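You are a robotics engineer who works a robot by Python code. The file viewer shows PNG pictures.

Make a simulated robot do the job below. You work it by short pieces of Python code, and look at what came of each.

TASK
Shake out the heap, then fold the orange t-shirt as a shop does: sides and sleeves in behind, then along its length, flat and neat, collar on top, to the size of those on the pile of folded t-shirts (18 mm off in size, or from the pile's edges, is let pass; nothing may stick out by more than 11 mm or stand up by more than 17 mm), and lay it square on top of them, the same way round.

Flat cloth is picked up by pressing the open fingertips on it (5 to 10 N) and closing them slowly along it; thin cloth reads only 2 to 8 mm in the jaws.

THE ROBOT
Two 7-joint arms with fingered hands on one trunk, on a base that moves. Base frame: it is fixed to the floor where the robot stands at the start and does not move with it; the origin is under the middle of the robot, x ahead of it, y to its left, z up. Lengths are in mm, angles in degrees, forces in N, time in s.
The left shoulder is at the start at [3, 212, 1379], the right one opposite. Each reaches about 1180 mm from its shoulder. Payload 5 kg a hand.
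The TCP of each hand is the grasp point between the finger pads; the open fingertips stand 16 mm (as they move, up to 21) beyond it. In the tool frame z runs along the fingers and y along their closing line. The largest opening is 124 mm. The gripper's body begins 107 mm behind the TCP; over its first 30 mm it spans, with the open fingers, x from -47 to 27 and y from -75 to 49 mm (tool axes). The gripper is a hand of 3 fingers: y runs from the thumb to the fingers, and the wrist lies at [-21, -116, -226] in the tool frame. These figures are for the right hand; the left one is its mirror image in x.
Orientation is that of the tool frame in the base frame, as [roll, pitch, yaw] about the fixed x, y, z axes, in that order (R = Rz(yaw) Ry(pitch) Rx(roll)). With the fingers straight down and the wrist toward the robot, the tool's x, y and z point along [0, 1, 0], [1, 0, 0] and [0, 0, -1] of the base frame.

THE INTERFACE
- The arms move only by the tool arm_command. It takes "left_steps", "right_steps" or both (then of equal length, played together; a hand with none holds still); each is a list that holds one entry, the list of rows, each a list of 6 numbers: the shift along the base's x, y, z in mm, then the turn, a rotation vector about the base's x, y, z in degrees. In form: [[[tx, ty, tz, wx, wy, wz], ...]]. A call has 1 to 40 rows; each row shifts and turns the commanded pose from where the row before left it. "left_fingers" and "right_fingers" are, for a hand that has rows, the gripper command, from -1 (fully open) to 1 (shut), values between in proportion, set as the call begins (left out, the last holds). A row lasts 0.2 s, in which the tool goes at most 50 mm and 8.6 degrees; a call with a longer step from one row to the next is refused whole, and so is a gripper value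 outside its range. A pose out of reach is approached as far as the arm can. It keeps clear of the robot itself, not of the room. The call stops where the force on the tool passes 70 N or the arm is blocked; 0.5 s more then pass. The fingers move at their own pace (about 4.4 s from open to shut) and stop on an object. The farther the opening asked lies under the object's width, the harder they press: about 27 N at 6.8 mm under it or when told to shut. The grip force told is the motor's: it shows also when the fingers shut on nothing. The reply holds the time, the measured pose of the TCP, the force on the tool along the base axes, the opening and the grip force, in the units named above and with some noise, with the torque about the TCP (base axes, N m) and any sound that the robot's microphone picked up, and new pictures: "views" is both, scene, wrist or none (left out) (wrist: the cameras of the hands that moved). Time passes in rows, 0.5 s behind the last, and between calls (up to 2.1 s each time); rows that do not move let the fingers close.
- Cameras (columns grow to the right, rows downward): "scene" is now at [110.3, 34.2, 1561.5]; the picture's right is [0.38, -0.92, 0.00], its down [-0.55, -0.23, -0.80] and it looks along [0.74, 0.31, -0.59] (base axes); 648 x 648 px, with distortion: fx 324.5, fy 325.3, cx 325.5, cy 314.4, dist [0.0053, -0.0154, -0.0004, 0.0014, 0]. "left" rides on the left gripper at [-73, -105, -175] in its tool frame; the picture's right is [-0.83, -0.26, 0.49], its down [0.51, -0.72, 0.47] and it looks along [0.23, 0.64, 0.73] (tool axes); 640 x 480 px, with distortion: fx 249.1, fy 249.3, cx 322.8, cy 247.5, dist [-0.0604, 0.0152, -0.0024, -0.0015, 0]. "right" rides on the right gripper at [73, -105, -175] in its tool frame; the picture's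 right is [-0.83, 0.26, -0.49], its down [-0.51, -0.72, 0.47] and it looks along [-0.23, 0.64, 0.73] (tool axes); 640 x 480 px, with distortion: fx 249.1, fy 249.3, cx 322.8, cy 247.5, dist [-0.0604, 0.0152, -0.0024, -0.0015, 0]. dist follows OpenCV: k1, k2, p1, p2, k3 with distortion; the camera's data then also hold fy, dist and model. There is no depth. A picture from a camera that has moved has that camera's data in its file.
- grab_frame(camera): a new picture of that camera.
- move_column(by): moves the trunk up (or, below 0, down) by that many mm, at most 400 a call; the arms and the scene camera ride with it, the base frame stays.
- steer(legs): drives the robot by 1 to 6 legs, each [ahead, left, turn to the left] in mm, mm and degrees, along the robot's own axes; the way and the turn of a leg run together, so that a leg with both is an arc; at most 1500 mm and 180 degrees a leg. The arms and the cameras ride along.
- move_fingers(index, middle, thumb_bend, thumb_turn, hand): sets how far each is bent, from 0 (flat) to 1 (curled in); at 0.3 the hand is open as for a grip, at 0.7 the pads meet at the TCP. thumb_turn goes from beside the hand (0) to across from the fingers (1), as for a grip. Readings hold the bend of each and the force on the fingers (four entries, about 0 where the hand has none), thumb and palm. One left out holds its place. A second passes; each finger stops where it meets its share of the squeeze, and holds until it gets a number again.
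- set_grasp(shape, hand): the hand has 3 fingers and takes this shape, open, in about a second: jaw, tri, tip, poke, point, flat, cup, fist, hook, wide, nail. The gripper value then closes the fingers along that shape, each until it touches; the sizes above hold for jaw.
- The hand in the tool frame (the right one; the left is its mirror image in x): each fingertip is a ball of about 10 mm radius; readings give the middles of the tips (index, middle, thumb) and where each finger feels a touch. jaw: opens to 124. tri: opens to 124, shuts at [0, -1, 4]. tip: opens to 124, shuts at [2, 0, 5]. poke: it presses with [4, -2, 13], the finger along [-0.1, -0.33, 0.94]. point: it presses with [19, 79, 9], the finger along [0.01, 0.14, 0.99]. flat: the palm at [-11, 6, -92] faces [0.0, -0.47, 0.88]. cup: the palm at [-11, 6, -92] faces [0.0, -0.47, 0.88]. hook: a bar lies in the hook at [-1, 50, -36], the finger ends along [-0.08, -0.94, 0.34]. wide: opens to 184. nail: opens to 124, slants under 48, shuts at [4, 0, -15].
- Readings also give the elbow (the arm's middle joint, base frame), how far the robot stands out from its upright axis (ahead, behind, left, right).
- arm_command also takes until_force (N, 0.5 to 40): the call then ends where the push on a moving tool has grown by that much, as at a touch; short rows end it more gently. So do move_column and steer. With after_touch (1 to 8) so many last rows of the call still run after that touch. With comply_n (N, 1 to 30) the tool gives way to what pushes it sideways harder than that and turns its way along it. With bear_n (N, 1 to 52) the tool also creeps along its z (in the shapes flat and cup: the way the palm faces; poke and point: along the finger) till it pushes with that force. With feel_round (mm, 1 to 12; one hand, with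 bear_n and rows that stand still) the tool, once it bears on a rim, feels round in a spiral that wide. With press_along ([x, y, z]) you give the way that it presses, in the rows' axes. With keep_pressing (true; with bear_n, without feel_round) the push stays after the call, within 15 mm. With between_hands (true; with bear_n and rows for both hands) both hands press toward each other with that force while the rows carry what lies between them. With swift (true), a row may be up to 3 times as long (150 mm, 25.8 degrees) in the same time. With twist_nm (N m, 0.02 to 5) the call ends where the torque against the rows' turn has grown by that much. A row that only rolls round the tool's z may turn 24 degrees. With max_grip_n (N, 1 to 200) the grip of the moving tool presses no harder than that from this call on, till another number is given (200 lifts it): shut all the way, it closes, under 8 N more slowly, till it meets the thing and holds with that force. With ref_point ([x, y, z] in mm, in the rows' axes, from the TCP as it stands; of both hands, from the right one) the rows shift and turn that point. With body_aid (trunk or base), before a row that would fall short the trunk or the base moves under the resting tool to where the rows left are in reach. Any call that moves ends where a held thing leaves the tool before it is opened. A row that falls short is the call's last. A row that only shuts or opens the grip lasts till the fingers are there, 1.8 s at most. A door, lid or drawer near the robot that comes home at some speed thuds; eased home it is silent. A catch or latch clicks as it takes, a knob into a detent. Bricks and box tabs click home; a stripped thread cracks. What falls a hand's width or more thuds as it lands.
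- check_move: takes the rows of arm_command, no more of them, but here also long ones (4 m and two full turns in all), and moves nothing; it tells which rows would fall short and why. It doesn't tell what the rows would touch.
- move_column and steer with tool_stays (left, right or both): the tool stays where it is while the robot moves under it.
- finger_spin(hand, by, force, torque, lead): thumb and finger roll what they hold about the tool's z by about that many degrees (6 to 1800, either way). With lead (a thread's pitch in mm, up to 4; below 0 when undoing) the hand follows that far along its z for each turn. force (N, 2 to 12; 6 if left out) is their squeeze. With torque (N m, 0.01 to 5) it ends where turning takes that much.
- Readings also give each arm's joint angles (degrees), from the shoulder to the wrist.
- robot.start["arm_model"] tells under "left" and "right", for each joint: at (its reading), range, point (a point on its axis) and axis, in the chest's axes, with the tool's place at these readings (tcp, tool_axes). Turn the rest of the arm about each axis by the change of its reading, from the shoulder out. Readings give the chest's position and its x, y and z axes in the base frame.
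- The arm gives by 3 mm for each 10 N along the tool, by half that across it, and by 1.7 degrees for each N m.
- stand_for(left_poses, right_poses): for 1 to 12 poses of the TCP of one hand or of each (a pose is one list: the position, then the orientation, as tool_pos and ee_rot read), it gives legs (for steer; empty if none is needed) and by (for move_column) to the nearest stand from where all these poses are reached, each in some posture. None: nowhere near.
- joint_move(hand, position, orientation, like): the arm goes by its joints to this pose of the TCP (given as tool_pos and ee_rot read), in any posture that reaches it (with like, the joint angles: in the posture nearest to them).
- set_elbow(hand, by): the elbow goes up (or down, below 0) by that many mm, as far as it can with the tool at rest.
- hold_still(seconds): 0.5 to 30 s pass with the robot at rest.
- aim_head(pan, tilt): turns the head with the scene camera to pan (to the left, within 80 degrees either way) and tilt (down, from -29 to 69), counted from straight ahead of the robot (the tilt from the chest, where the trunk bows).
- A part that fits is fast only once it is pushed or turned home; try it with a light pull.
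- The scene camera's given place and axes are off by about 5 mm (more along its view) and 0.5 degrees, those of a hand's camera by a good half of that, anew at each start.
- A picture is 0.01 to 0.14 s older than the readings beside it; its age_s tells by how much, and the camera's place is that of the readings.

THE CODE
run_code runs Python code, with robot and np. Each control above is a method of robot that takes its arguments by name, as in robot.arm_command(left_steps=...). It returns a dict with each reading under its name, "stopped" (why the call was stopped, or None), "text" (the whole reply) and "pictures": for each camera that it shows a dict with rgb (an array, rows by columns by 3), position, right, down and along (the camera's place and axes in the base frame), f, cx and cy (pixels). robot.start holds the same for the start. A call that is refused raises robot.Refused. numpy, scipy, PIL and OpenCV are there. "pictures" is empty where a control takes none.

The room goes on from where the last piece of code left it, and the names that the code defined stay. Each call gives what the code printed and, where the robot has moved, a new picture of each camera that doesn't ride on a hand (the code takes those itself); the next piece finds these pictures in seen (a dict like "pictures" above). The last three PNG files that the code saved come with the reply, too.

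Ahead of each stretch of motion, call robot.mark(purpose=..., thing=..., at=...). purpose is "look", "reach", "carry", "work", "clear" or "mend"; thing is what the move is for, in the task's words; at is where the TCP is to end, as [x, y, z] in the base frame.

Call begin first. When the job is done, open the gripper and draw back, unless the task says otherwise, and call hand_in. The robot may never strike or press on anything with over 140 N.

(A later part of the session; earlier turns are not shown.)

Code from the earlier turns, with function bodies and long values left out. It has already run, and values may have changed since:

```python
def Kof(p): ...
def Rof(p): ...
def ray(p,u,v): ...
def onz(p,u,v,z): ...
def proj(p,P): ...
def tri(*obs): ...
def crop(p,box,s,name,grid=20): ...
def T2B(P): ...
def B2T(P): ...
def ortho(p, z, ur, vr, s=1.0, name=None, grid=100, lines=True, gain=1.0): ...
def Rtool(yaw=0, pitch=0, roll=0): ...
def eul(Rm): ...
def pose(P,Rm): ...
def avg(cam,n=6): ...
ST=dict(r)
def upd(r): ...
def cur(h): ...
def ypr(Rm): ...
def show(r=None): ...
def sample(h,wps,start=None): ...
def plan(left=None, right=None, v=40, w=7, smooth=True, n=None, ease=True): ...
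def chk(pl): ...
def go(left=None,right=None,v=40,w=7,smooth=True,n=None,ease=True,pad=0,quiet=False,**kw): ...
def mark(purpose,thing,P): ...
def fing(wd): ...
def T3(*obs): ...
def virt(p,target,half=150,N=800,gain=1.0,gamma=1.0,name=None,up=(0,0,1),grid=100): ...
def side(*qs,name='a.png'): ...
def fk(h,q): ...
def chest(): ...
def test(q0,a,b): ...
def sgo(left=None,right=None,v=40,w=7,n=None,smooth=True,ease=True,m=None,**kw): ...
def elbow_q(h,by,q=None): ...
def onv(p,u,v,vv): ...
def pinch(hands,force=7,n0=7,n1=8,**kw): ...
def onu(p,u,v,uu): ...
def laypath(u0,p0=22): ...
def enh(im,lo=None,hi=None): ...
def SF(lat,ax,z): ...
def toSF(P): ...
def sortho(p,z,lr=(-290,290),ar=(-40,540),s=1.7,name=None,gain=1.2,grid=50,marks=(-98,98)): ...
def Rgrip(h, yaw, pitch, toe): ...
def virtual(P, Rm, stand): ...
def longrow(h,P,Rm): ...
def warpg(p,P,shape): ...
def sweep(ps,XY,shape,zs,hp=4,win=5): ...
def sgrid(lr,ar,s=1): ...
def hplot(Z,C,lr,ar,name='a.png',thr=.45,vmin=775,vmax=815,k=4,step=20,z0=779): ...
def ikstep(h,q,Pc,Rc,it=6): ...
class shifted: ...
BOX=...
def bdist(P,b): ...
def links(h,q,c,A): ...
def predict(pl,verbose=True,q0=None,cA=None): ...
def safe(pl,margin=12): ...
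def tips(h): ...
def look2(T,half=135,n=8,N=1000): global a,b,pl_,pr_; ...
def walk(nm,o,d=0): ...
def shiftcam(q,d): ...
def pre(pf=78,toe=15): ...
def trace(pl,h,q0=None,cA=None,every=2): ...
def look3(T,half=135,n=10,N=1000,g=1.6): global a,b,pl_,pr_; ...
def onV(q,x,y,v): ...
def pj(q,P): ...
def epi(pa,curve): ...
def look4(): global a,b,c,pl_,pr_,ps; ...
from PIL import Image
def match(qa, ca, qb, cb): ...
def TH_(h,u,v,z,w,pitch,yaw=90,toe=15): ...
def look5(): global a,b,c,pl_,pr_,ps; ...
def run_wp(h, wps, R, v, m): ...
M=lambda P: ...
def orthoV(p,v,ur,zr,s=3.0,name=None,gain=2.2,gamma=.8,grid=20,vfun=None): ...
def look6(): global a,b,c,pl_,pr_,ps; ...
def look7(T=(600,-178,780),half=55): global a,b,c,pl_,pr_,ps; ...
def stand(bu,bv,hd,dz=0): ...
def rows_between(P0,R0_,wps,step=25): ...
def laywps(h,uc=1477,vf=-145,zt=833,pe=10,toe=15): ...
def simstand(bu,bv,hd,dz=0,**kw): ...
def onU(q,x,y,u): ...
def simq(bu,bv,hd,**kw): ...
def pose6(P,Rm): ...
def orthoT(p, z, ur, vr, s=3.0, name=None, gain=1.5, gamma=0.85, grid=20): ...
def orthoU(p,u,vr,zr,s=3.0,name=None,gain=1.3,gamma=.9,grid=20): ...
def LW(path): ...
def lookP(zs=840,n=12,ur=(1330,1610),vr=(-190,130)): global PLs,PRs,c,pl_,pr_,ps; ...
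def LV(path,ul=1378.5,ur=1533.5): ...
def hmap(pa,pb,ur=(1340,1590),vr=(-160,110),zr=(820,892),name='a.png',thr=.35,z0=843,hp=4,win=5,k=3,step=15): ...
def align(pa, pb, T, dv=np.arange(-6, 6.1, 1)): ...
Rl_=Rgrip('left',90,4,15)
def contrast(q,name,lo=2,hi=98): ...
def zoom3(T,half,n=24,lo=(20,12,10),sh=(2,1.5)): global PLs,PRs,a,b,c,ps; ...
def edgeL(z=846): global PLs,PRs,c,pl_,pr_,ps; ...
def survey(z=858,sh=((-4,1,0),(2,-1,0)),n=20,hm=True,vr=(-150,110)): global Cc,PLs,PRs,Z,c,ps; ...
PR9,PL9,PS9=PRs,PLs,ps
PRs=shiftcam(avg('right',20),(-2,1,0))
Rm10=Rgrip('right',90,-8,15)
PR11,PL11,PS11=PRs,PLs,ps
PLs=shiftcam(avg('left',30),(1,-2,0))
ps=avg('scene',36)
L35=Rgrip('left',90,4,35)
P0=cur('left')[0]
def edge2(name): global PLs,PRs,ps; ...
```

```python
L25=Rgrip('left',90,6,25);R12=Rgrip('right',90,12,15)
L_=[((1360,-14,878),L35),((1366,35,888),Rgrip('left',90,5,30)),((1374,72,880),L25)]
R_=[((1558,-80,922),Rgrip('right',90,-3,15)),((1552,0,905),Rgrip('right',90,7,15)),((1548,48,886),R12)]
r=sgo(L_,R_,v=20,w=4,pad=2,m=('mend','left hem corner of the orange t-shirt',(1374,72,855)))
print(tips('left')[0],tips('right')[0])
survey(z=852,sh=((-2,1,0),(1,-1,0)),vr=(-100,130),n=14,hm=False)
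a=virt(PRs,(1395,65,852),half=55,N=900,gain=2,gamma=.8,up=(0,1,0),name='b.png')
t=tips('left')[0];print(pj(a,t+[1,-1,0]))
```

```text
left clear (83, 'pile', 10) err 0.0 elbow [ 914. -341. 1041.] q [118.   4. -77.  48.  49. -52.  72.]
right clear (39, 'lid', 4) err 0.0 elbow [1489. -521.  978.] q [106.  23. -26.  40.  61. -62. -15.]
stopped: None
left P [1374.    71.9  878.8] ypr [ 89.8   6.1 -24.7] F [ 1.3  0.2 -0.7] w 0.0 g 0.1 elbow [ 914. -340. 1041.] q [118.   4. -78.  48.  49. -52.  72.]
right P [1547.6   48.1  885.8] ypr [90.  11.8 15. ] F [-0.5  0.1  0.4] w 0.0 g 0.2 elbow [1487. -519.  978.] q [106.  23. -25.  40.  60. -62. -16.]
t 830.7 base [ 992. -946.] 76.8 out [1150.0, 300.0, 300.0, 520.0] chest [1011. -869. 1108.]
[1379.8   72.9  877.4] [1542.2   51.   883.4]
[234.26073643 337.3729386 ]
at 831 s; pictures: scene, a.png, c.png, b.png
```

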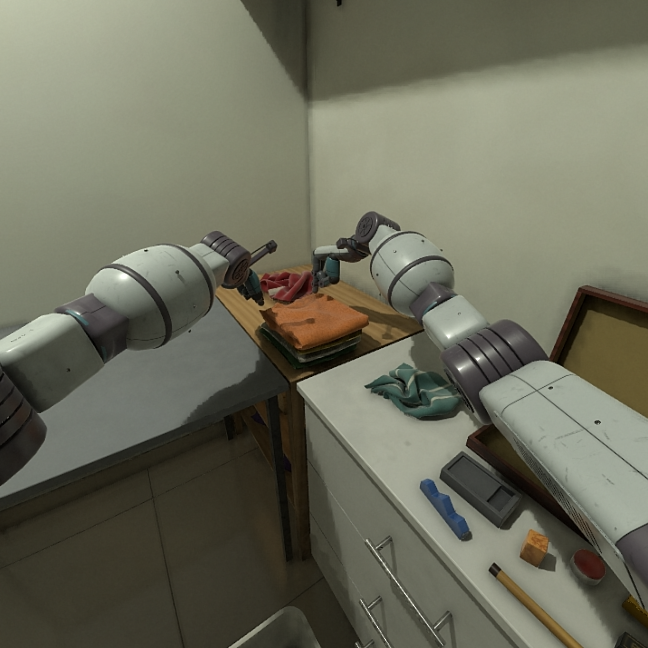

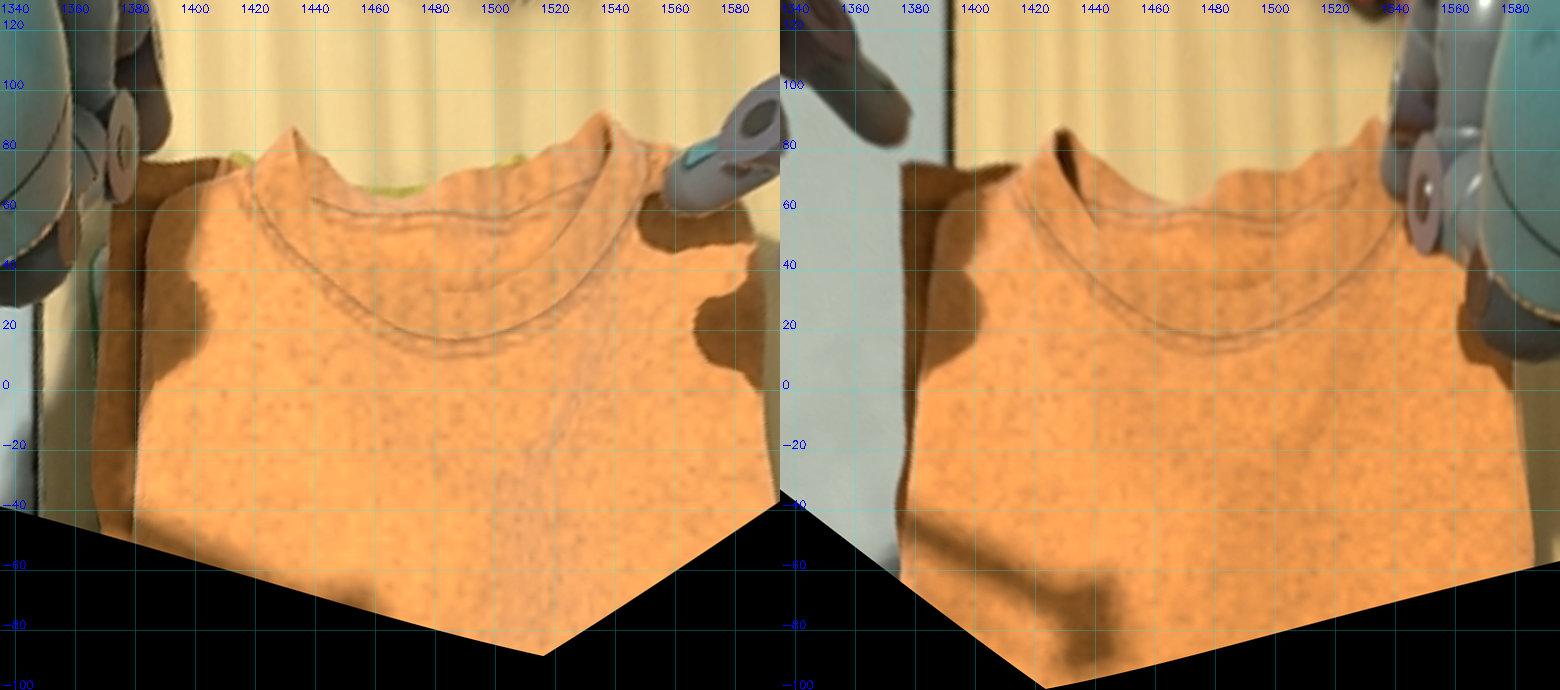

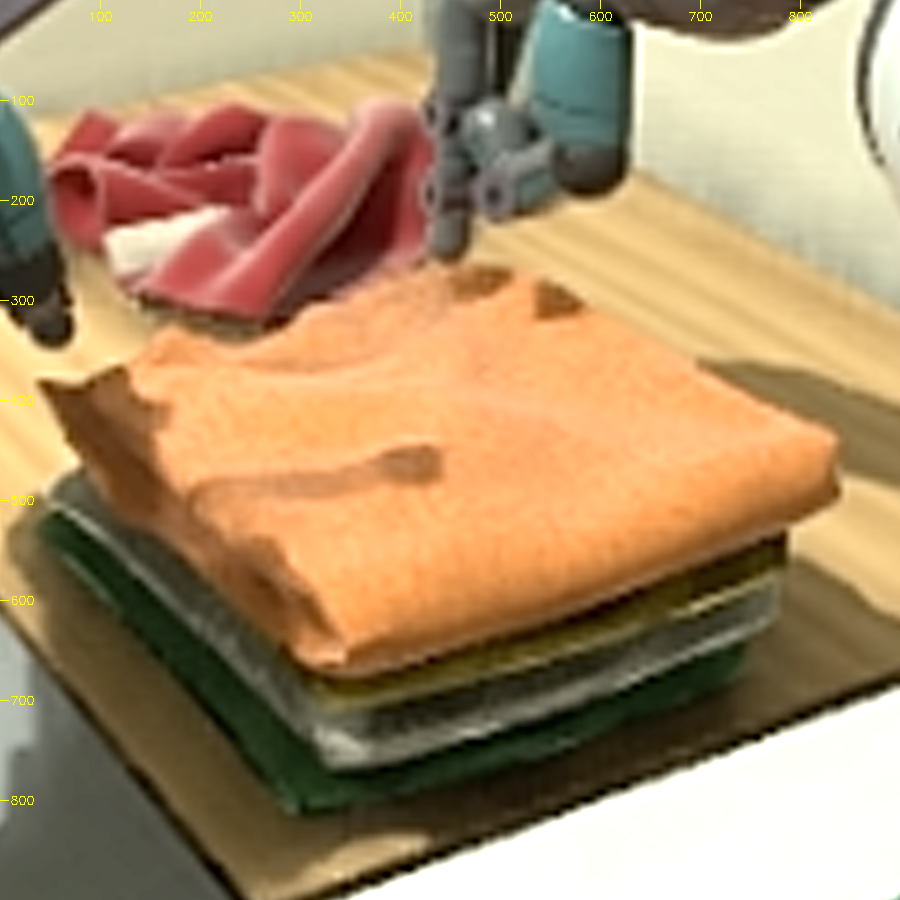

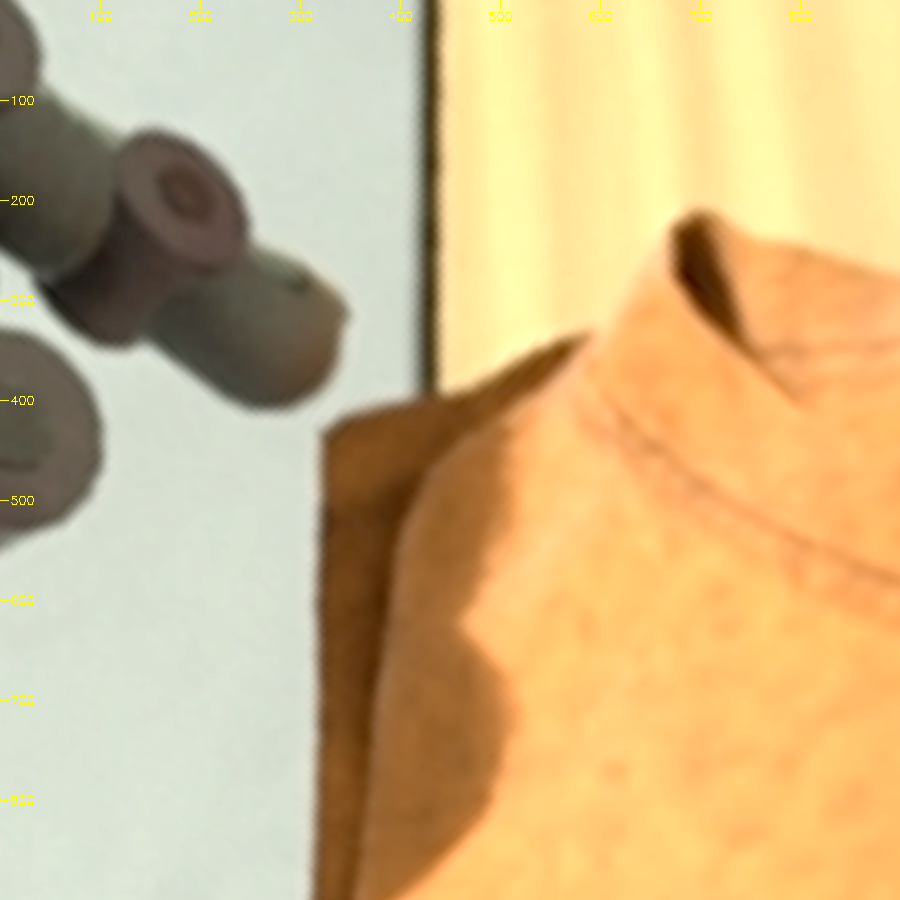

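```python
PR13,PL13,PS13=PRs,PLs,ps
r=go(None,[((1548,48,872),R12),((1548,48,856),R12)],v=4,ease=False,smooth=False,until_force=2.2,quiet=True);print(r['stopped'],cur('right')[0],B2T(np.array(ST['right_contact_force'])))
r=go([((1375,69.5,868),L25),((1375,69.5,850),L25)],None,v=2.5,ease=False,smooth=False,until_force=1.3);print(tips('left')[0])
P0=cur('left')[0]
mark('work','left hem edge of the orange t-shirt, rolled inward',P0+[26,0,0])
r=go([(P0+[14,0.5,-0.8],L25)],None,v=2.5,ease=False,smooth=False,pad=2);print(tips('left')[0])
survey(z=852,sh=((-2,1,0),(1,-1,0)),vr=(-100,130),n=12,hm=False)
```

```text
stopped in row 8 (right hand): the force on the tool changed by as much as was asked; the commanded pose now lies on the row's line, as far along as the tool got [1547.9477213    47.91765974  862.1       ] [-0.44099624 -0.07431227  1.7       ]
stopped: stopped in row 11 (left hand): the force on the tool changed by as much as was asked; the commanded pose now lies on the row's line, as far along as the tool got
left P [1374.8   69.   856.8] ypr [ 89.9   6.1 -24.9] F [1.3 0.5 0.3] w 0.0 g 0.1 elbow [ 914. -342. 1028.] q [116.   4. -78.  49.  47. -51.  73.]
right P [1548.1   47.7  862. ] ypr [90.1 12.2 15. ] F [-0.6 -0.2  1.6] w 0.0 g 0.0 elbow [1486. -522.  965.] q [104.  23. -24.  40.  60. -61. -17.]
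t 835.8 base [ 992. -946.] 76.8 out [1150.0, 300.0, 300.0, 520.0] chest [1011. -869. 1108.]
[1380.7   69.9  855.4]
stopped: None
left P [1388.3   70.5  856.5] ypr [ 89.9   6.1 -24.8] F [-0.1  0.4  1.4] w 0.0 g 0.2 elbow [ 932. -347. 1029.] q [117.   2. -77.  46.  47. -51.  72.]
right P [1547.8   47.9  862. ] ypr [90.1 12.2 15. ] F [-0.7  0.4  1.3] w 0.0 g 0.1 elbow [1486. -522.  965.] q [104.  23. -24.  40.  60. -61. -17.]
t 837.9 base [ 992. -946.] 76.9 out [1150.0, 300.0, 290.0, 520.0] chest [1011. -869. 1108.]
[1393.5   72.3  854.9]
at 838 s; pictures: scene, a.png, c.png
```

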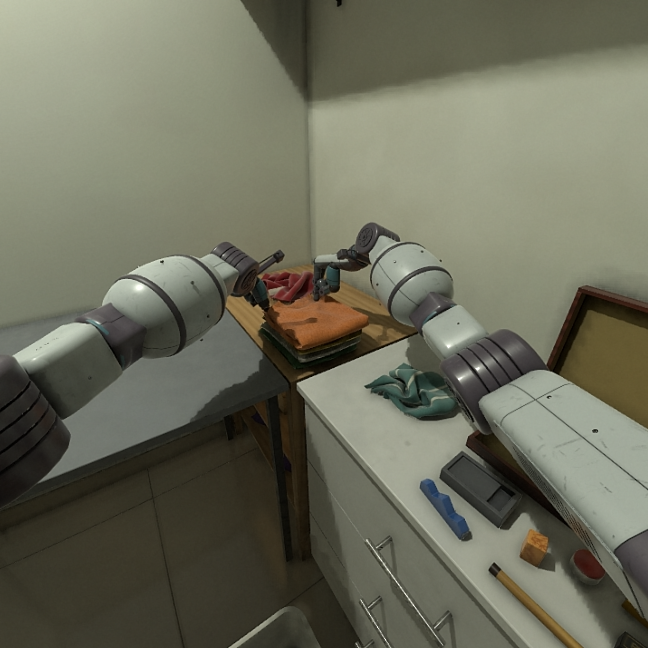

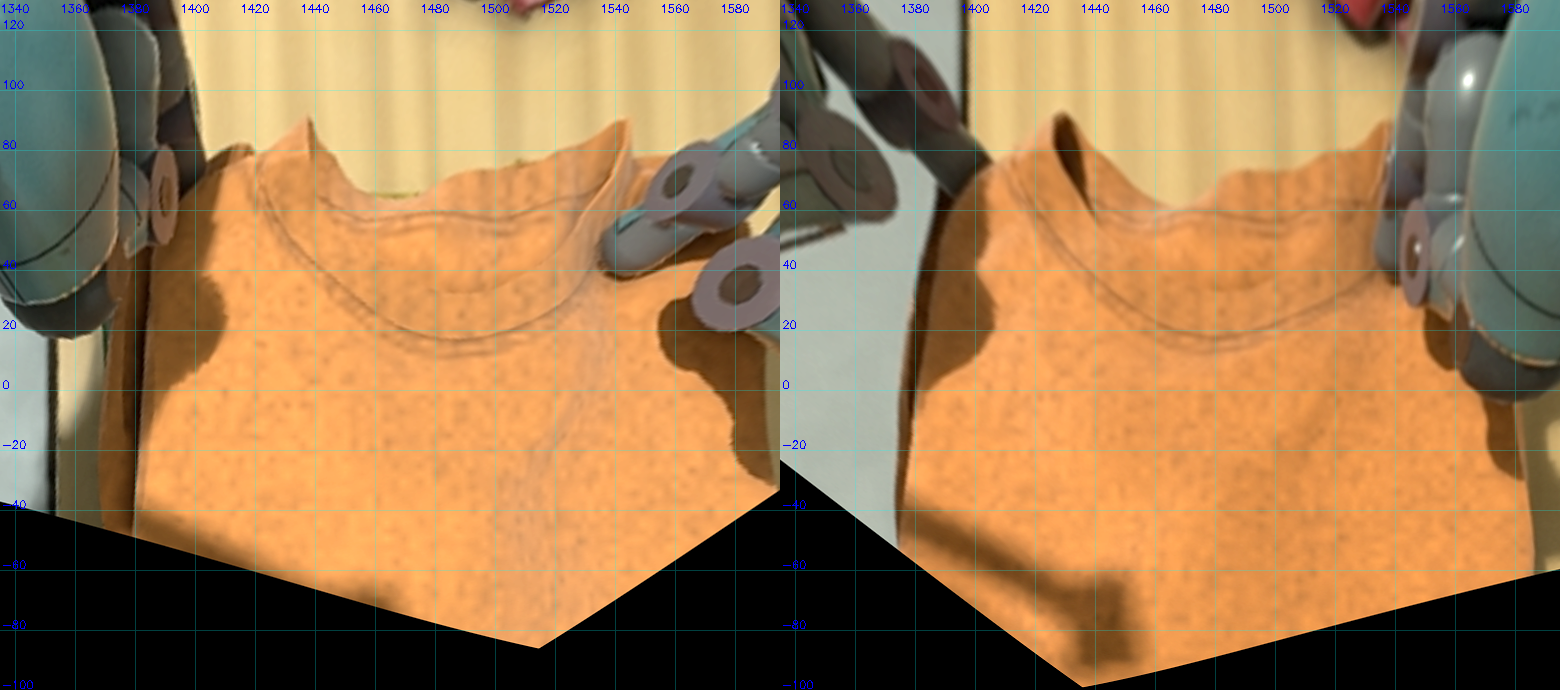

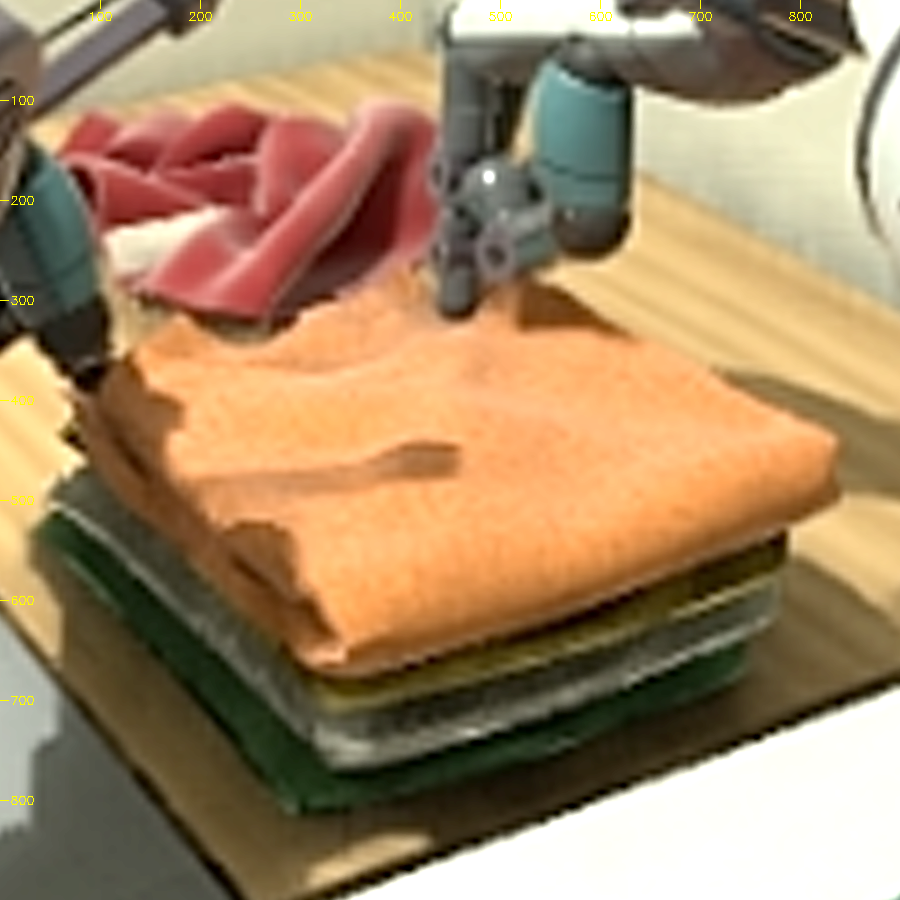

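```python
r=go([(P0+[31,1,-0.5],L25)],None,v=2.5,ease=False,smooth=False,pad=2);print(tips('left')[0])
survey(z=852,sh=((-2,1,0),(1,-1,0)),vr=(-100,130),n=16,hm=True)
```

```text
stopped: None
left P [1407.2   69.7  856.5] ypr [ 89.9   5.8 -25.3] F [0.9 0.6 0.4] w 0.0 g 0.1 elbow [ 956. -353. 1031.] q [117.  -1. -77.  42.  48. -50.  70.]
right P [1548.    47.8  861.8] ypr [90.1 12.2 15. ] F [-0.6 -0.2  0.7] w 0.0 g 0.0 elbow [1486. -522.  965.] q [104.  23. -24.  40.  60. -61. -17.]
t 840.9 base [ 992. -946.] 76.8 out [1150.0, 300.0, 280.0, 520.0] chest [1011. -869. 1108.]
[1412.4   71.5  854.9]
[0.27 0.38 0.54 0.61 0.52 0.36 0.28]
at 841 s; pictures: scene, a.png, b.png, c.png
```

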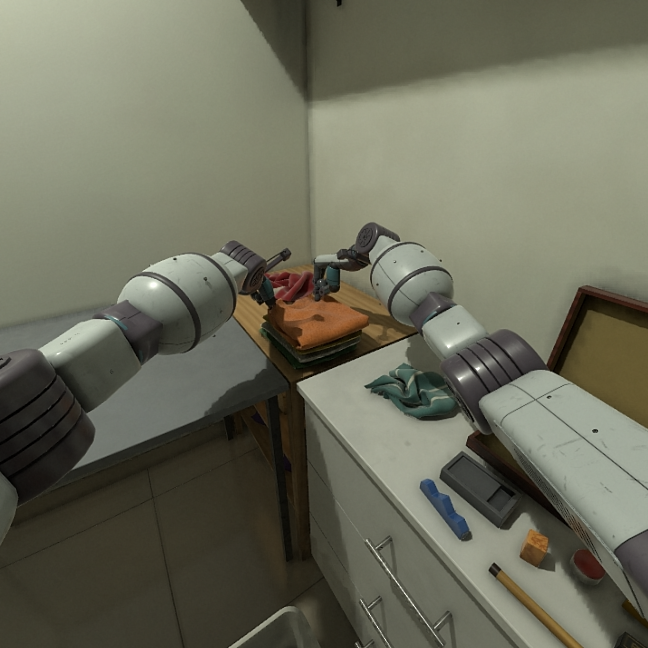

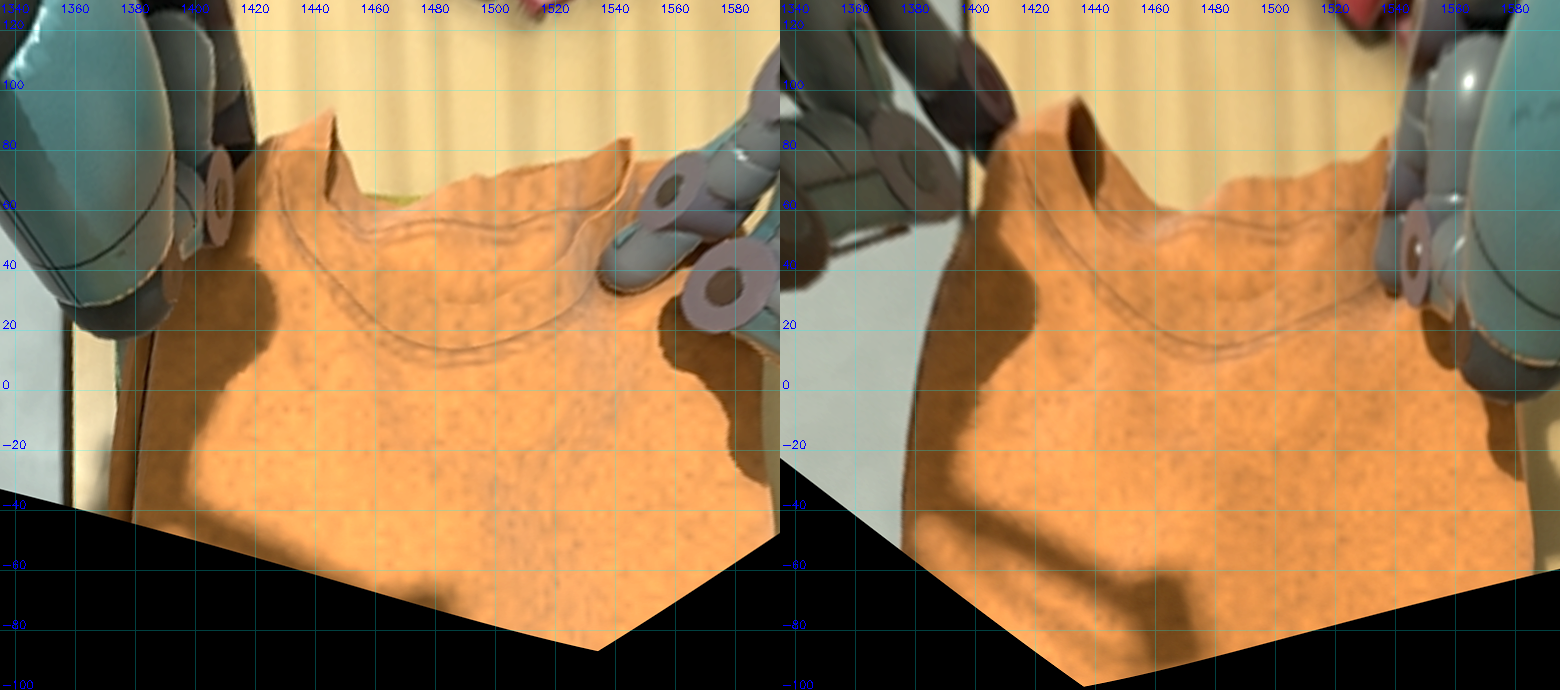

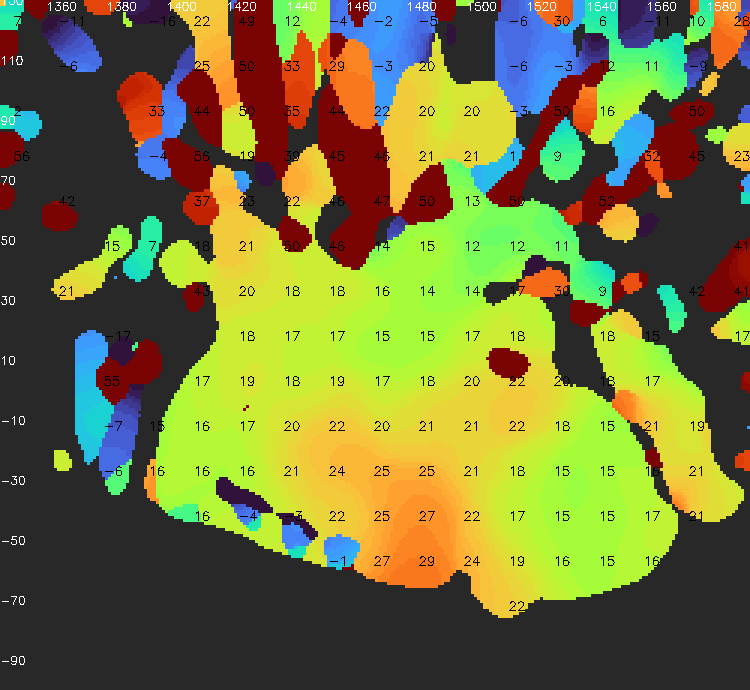

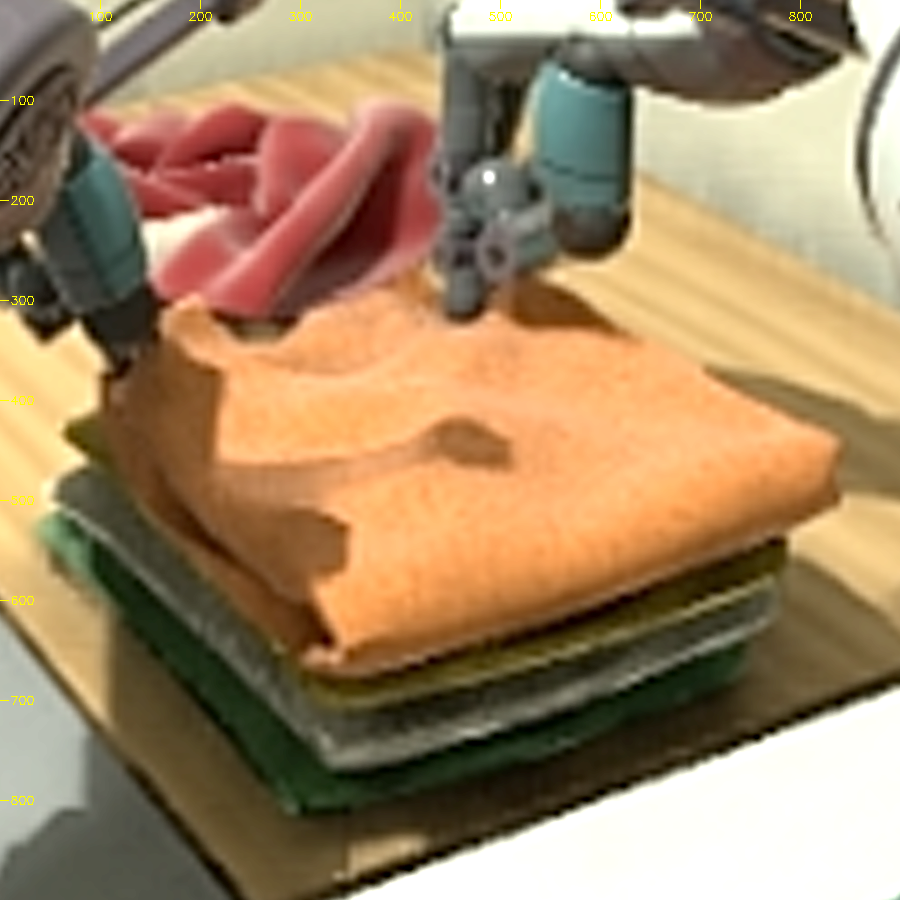

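```python
mark('clear','orange t-shirt',(1345,10,925))
r=sgo([((1407,72,862),L25),((1404,80,878),L25),((1385,65,905),Rgrip('left',90,5,20)),((1345,10,925),Rl_)],None,v=10,w=3,quiet=True)
r=sgo(None,[((1548,48,880),R12),((1555,10,912),Rgrip('right',90,6,15)),((1570,-30,925),Rgrip('right',90,2,15))],v=14,w=3,pad=2)
survey(z=855,sh=((-2,1.5,0),(1,-1.5,0)),vr=(-150,120),n=20,hm=True)
```

```text
left clear (73, 'pile', 10) err 0.0 elbow [ 881. -332. 1072.] q [122.   8. -78.  62.  48. -69.  74.]
right clear (63, 'clutter', 2) err 0.0 elbow [1529. -552.  980.] q [105.  30. -26.  51.  59. -78.  -6.]
stopped: None
left P [1344.5   10.6  923.6] ypr [ 90.3   4.3 -14.9] F [ 1.1  0.4 -0.6] w 0.0 g 0.1 elbow [ 880. -332. 1074.] q [122.   8. -79.  62.  48. -69.  75.]
right P [1570.2  -30.2  925. ] ypr [89.9  2.2 14.8] F [-0.7  0.   0.4] w 0.0 g 0.1 elbow [1529. -551.  978.] q [105.  29. -26.  51.  59. -78.  -6.]
t 847.1 base [ 992. -946.] 76.8 out [1080.0, 300.0, 340.0, 550.0] chest [1011. -869. 1108.]
[0.32 0.45 0.66 0.74 0.63 0.44 0.33]
at 847 s; pictures: scene, a.png, b.png, c.png
```

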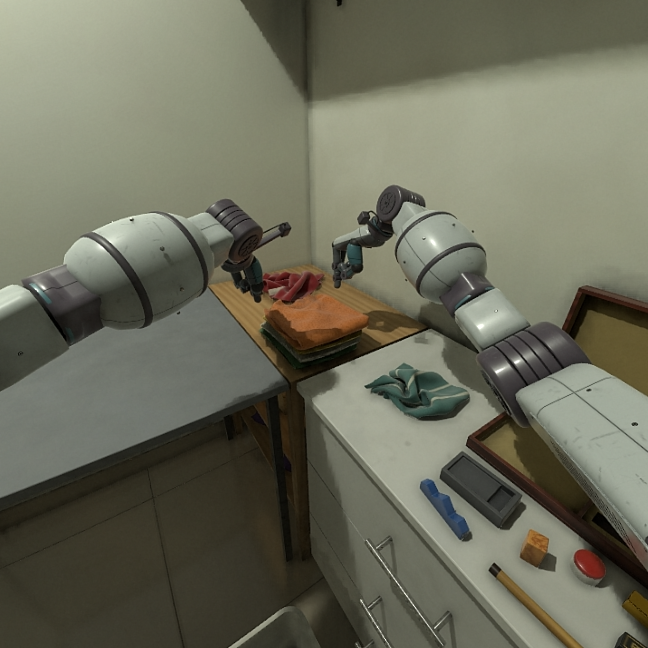

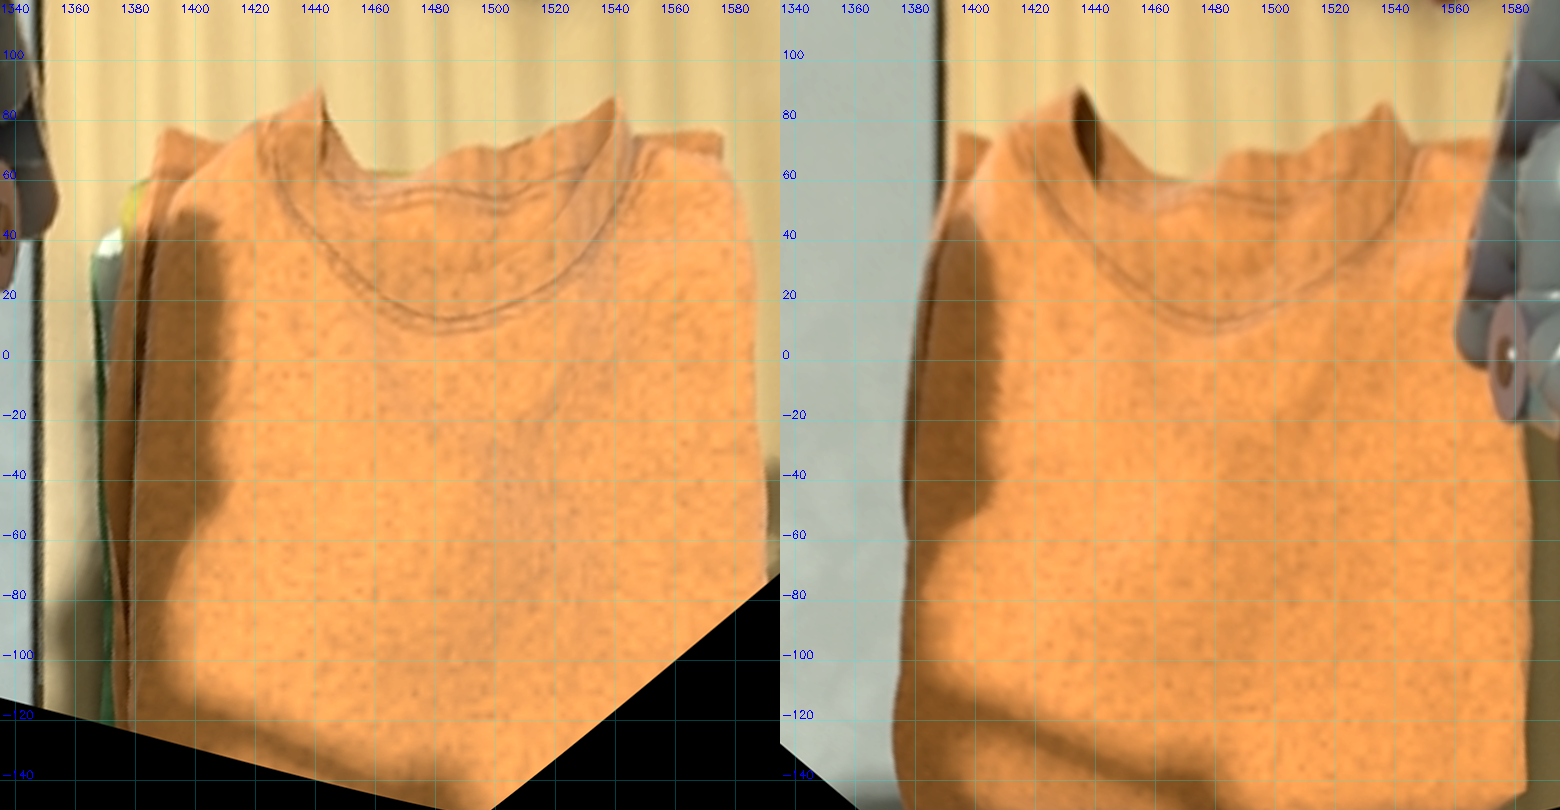

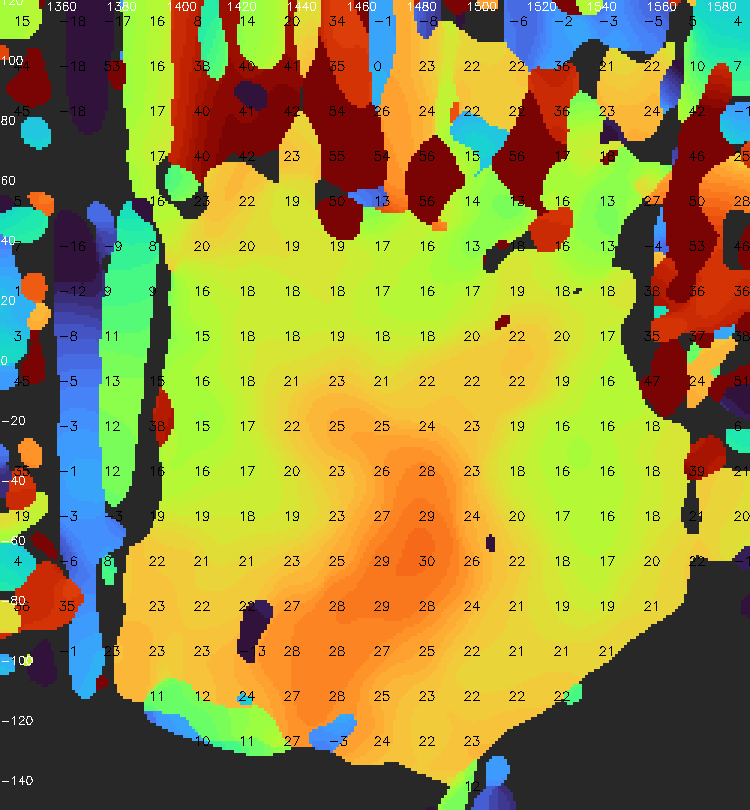

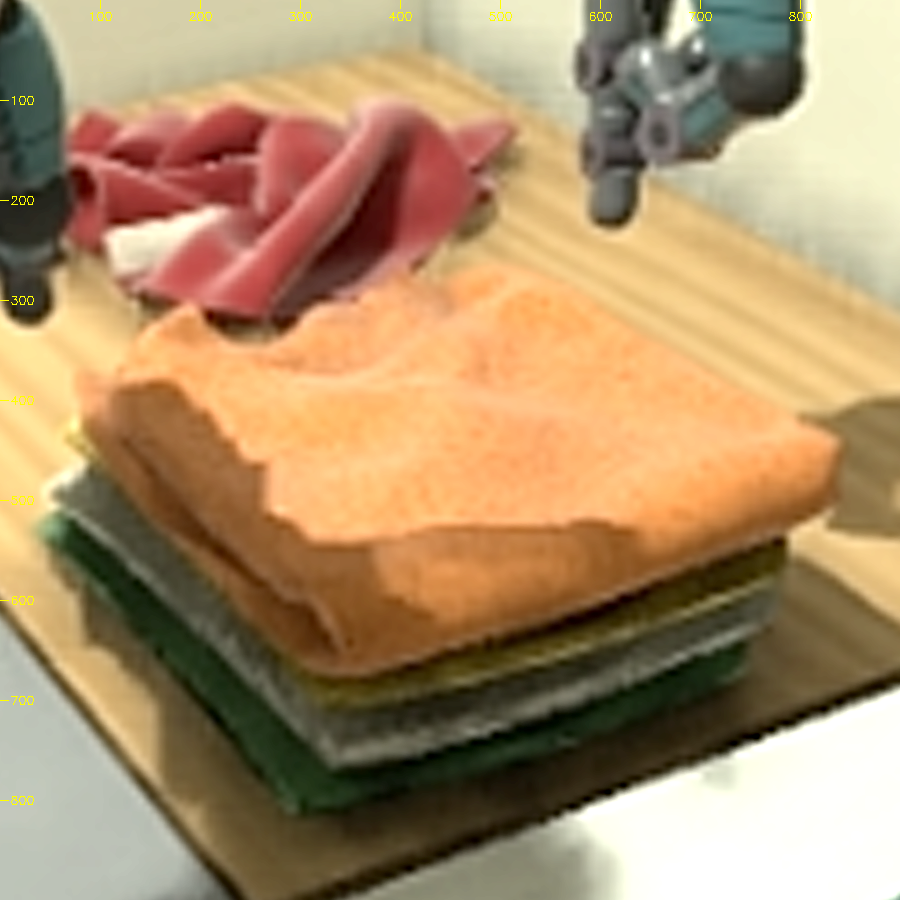

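```python
PR14,PL14,PS14=PRs,PLs,ps
def pair(T,half,p0,p1,g=2.0):
    q0=virt(p0,T,half=half,N=500,gain=g,gamma=.8,grid=100);q1=virt(p1,T,half=half,N=500,gain=g,gamma=.8,grid=100);return q0,q1
ims=[];QQ=[]
for T,p0 in (((1372,-135,820),PS11),((1555,-135,820),PS11),((1362,65,820),PS9)):
    q0,q1=pair(T,40,p0,ps,2.4 if T[0]<1400 else 1.9);QQ.append((q0,q1));ims.append(np.vstack([q0['im'],q1['im']]))
Image.fromarray(np.hstack(ims)).save('a.png')
```

```text
at 847 s; pictures: a.png
```

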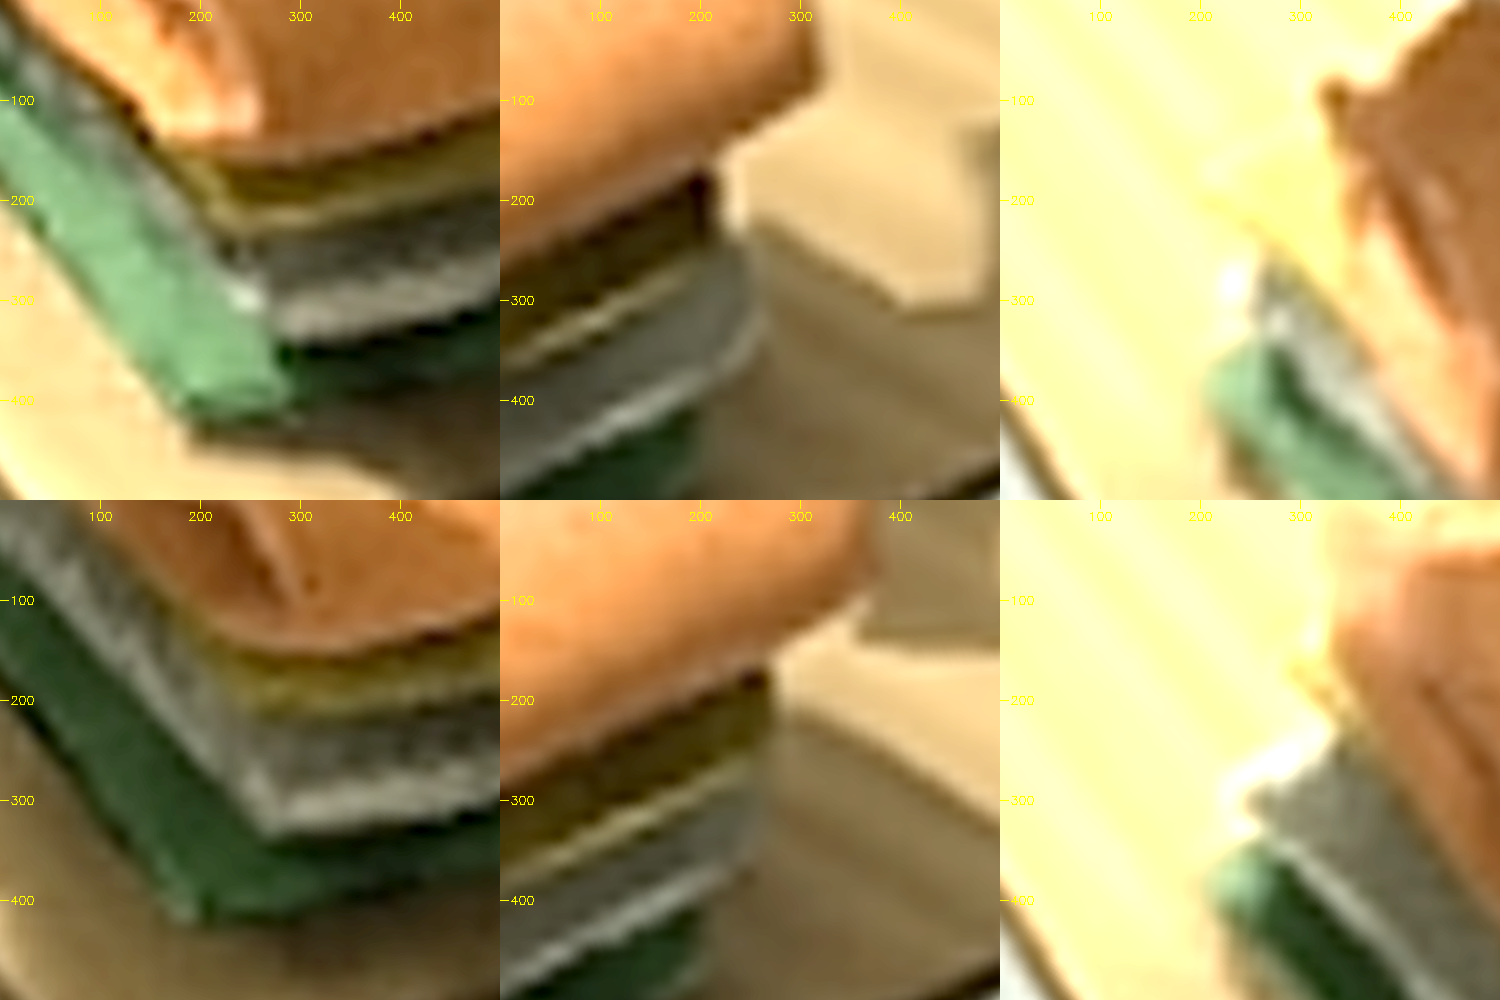

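```python
print(BOX)
print(cur('left')); print(cur('right'))
print(tips('left')); print(tips('right'))
survey()
```

```text
{'table': ((330, -162, 752), (1350, 540, 780)), 'side': ((1345, -165, 0), (1900, 540, 780)), 'chest': ((1312, -935, 0), (1900, -160, 790)), 'clutter': ((1380, -935, 780), (1900, -230, 830)), 'lid': ((1722, -960, 780), (1900, -460, 1070)), 'pile': ((1366, -150, 780), (1566, 100, 838)), 'wall': ((-500, 535, 0), (2000, 600, 2500))}
(array([1344.53638182,   10.55689196,  923.6       ]), array([[-0.92800485, -0.29711254,  0.22479133],
       [-0.26961033,  0.95195981,  0.14519913],
       [-0.25713279,  0.07413943, -0.96352793]]))
(array([1570.18101078,  -30.1959168 ,  925.        ]), array([[-0.92207585, -0.29068652, -0.25549455],
       [-0.2907294 ,  0.95603132, -0.03847777],
       [ 0.25544576,  0.03880036, -0.96604451]]))
[[1349.2   11.1  920.3]
 [1317.2    2.7  974.6]
 [1339.6    2.5  973.7]]
[[1565.3  -28.6  922.3]
 [1597.   -36.9  976.6]
 [1574.2  -35.9  975.5]]
[0.31 0.3  0.35 0.53 0.72 0.72 0.53]
at 847 s; pictures: a.png, b.png, c.png
```

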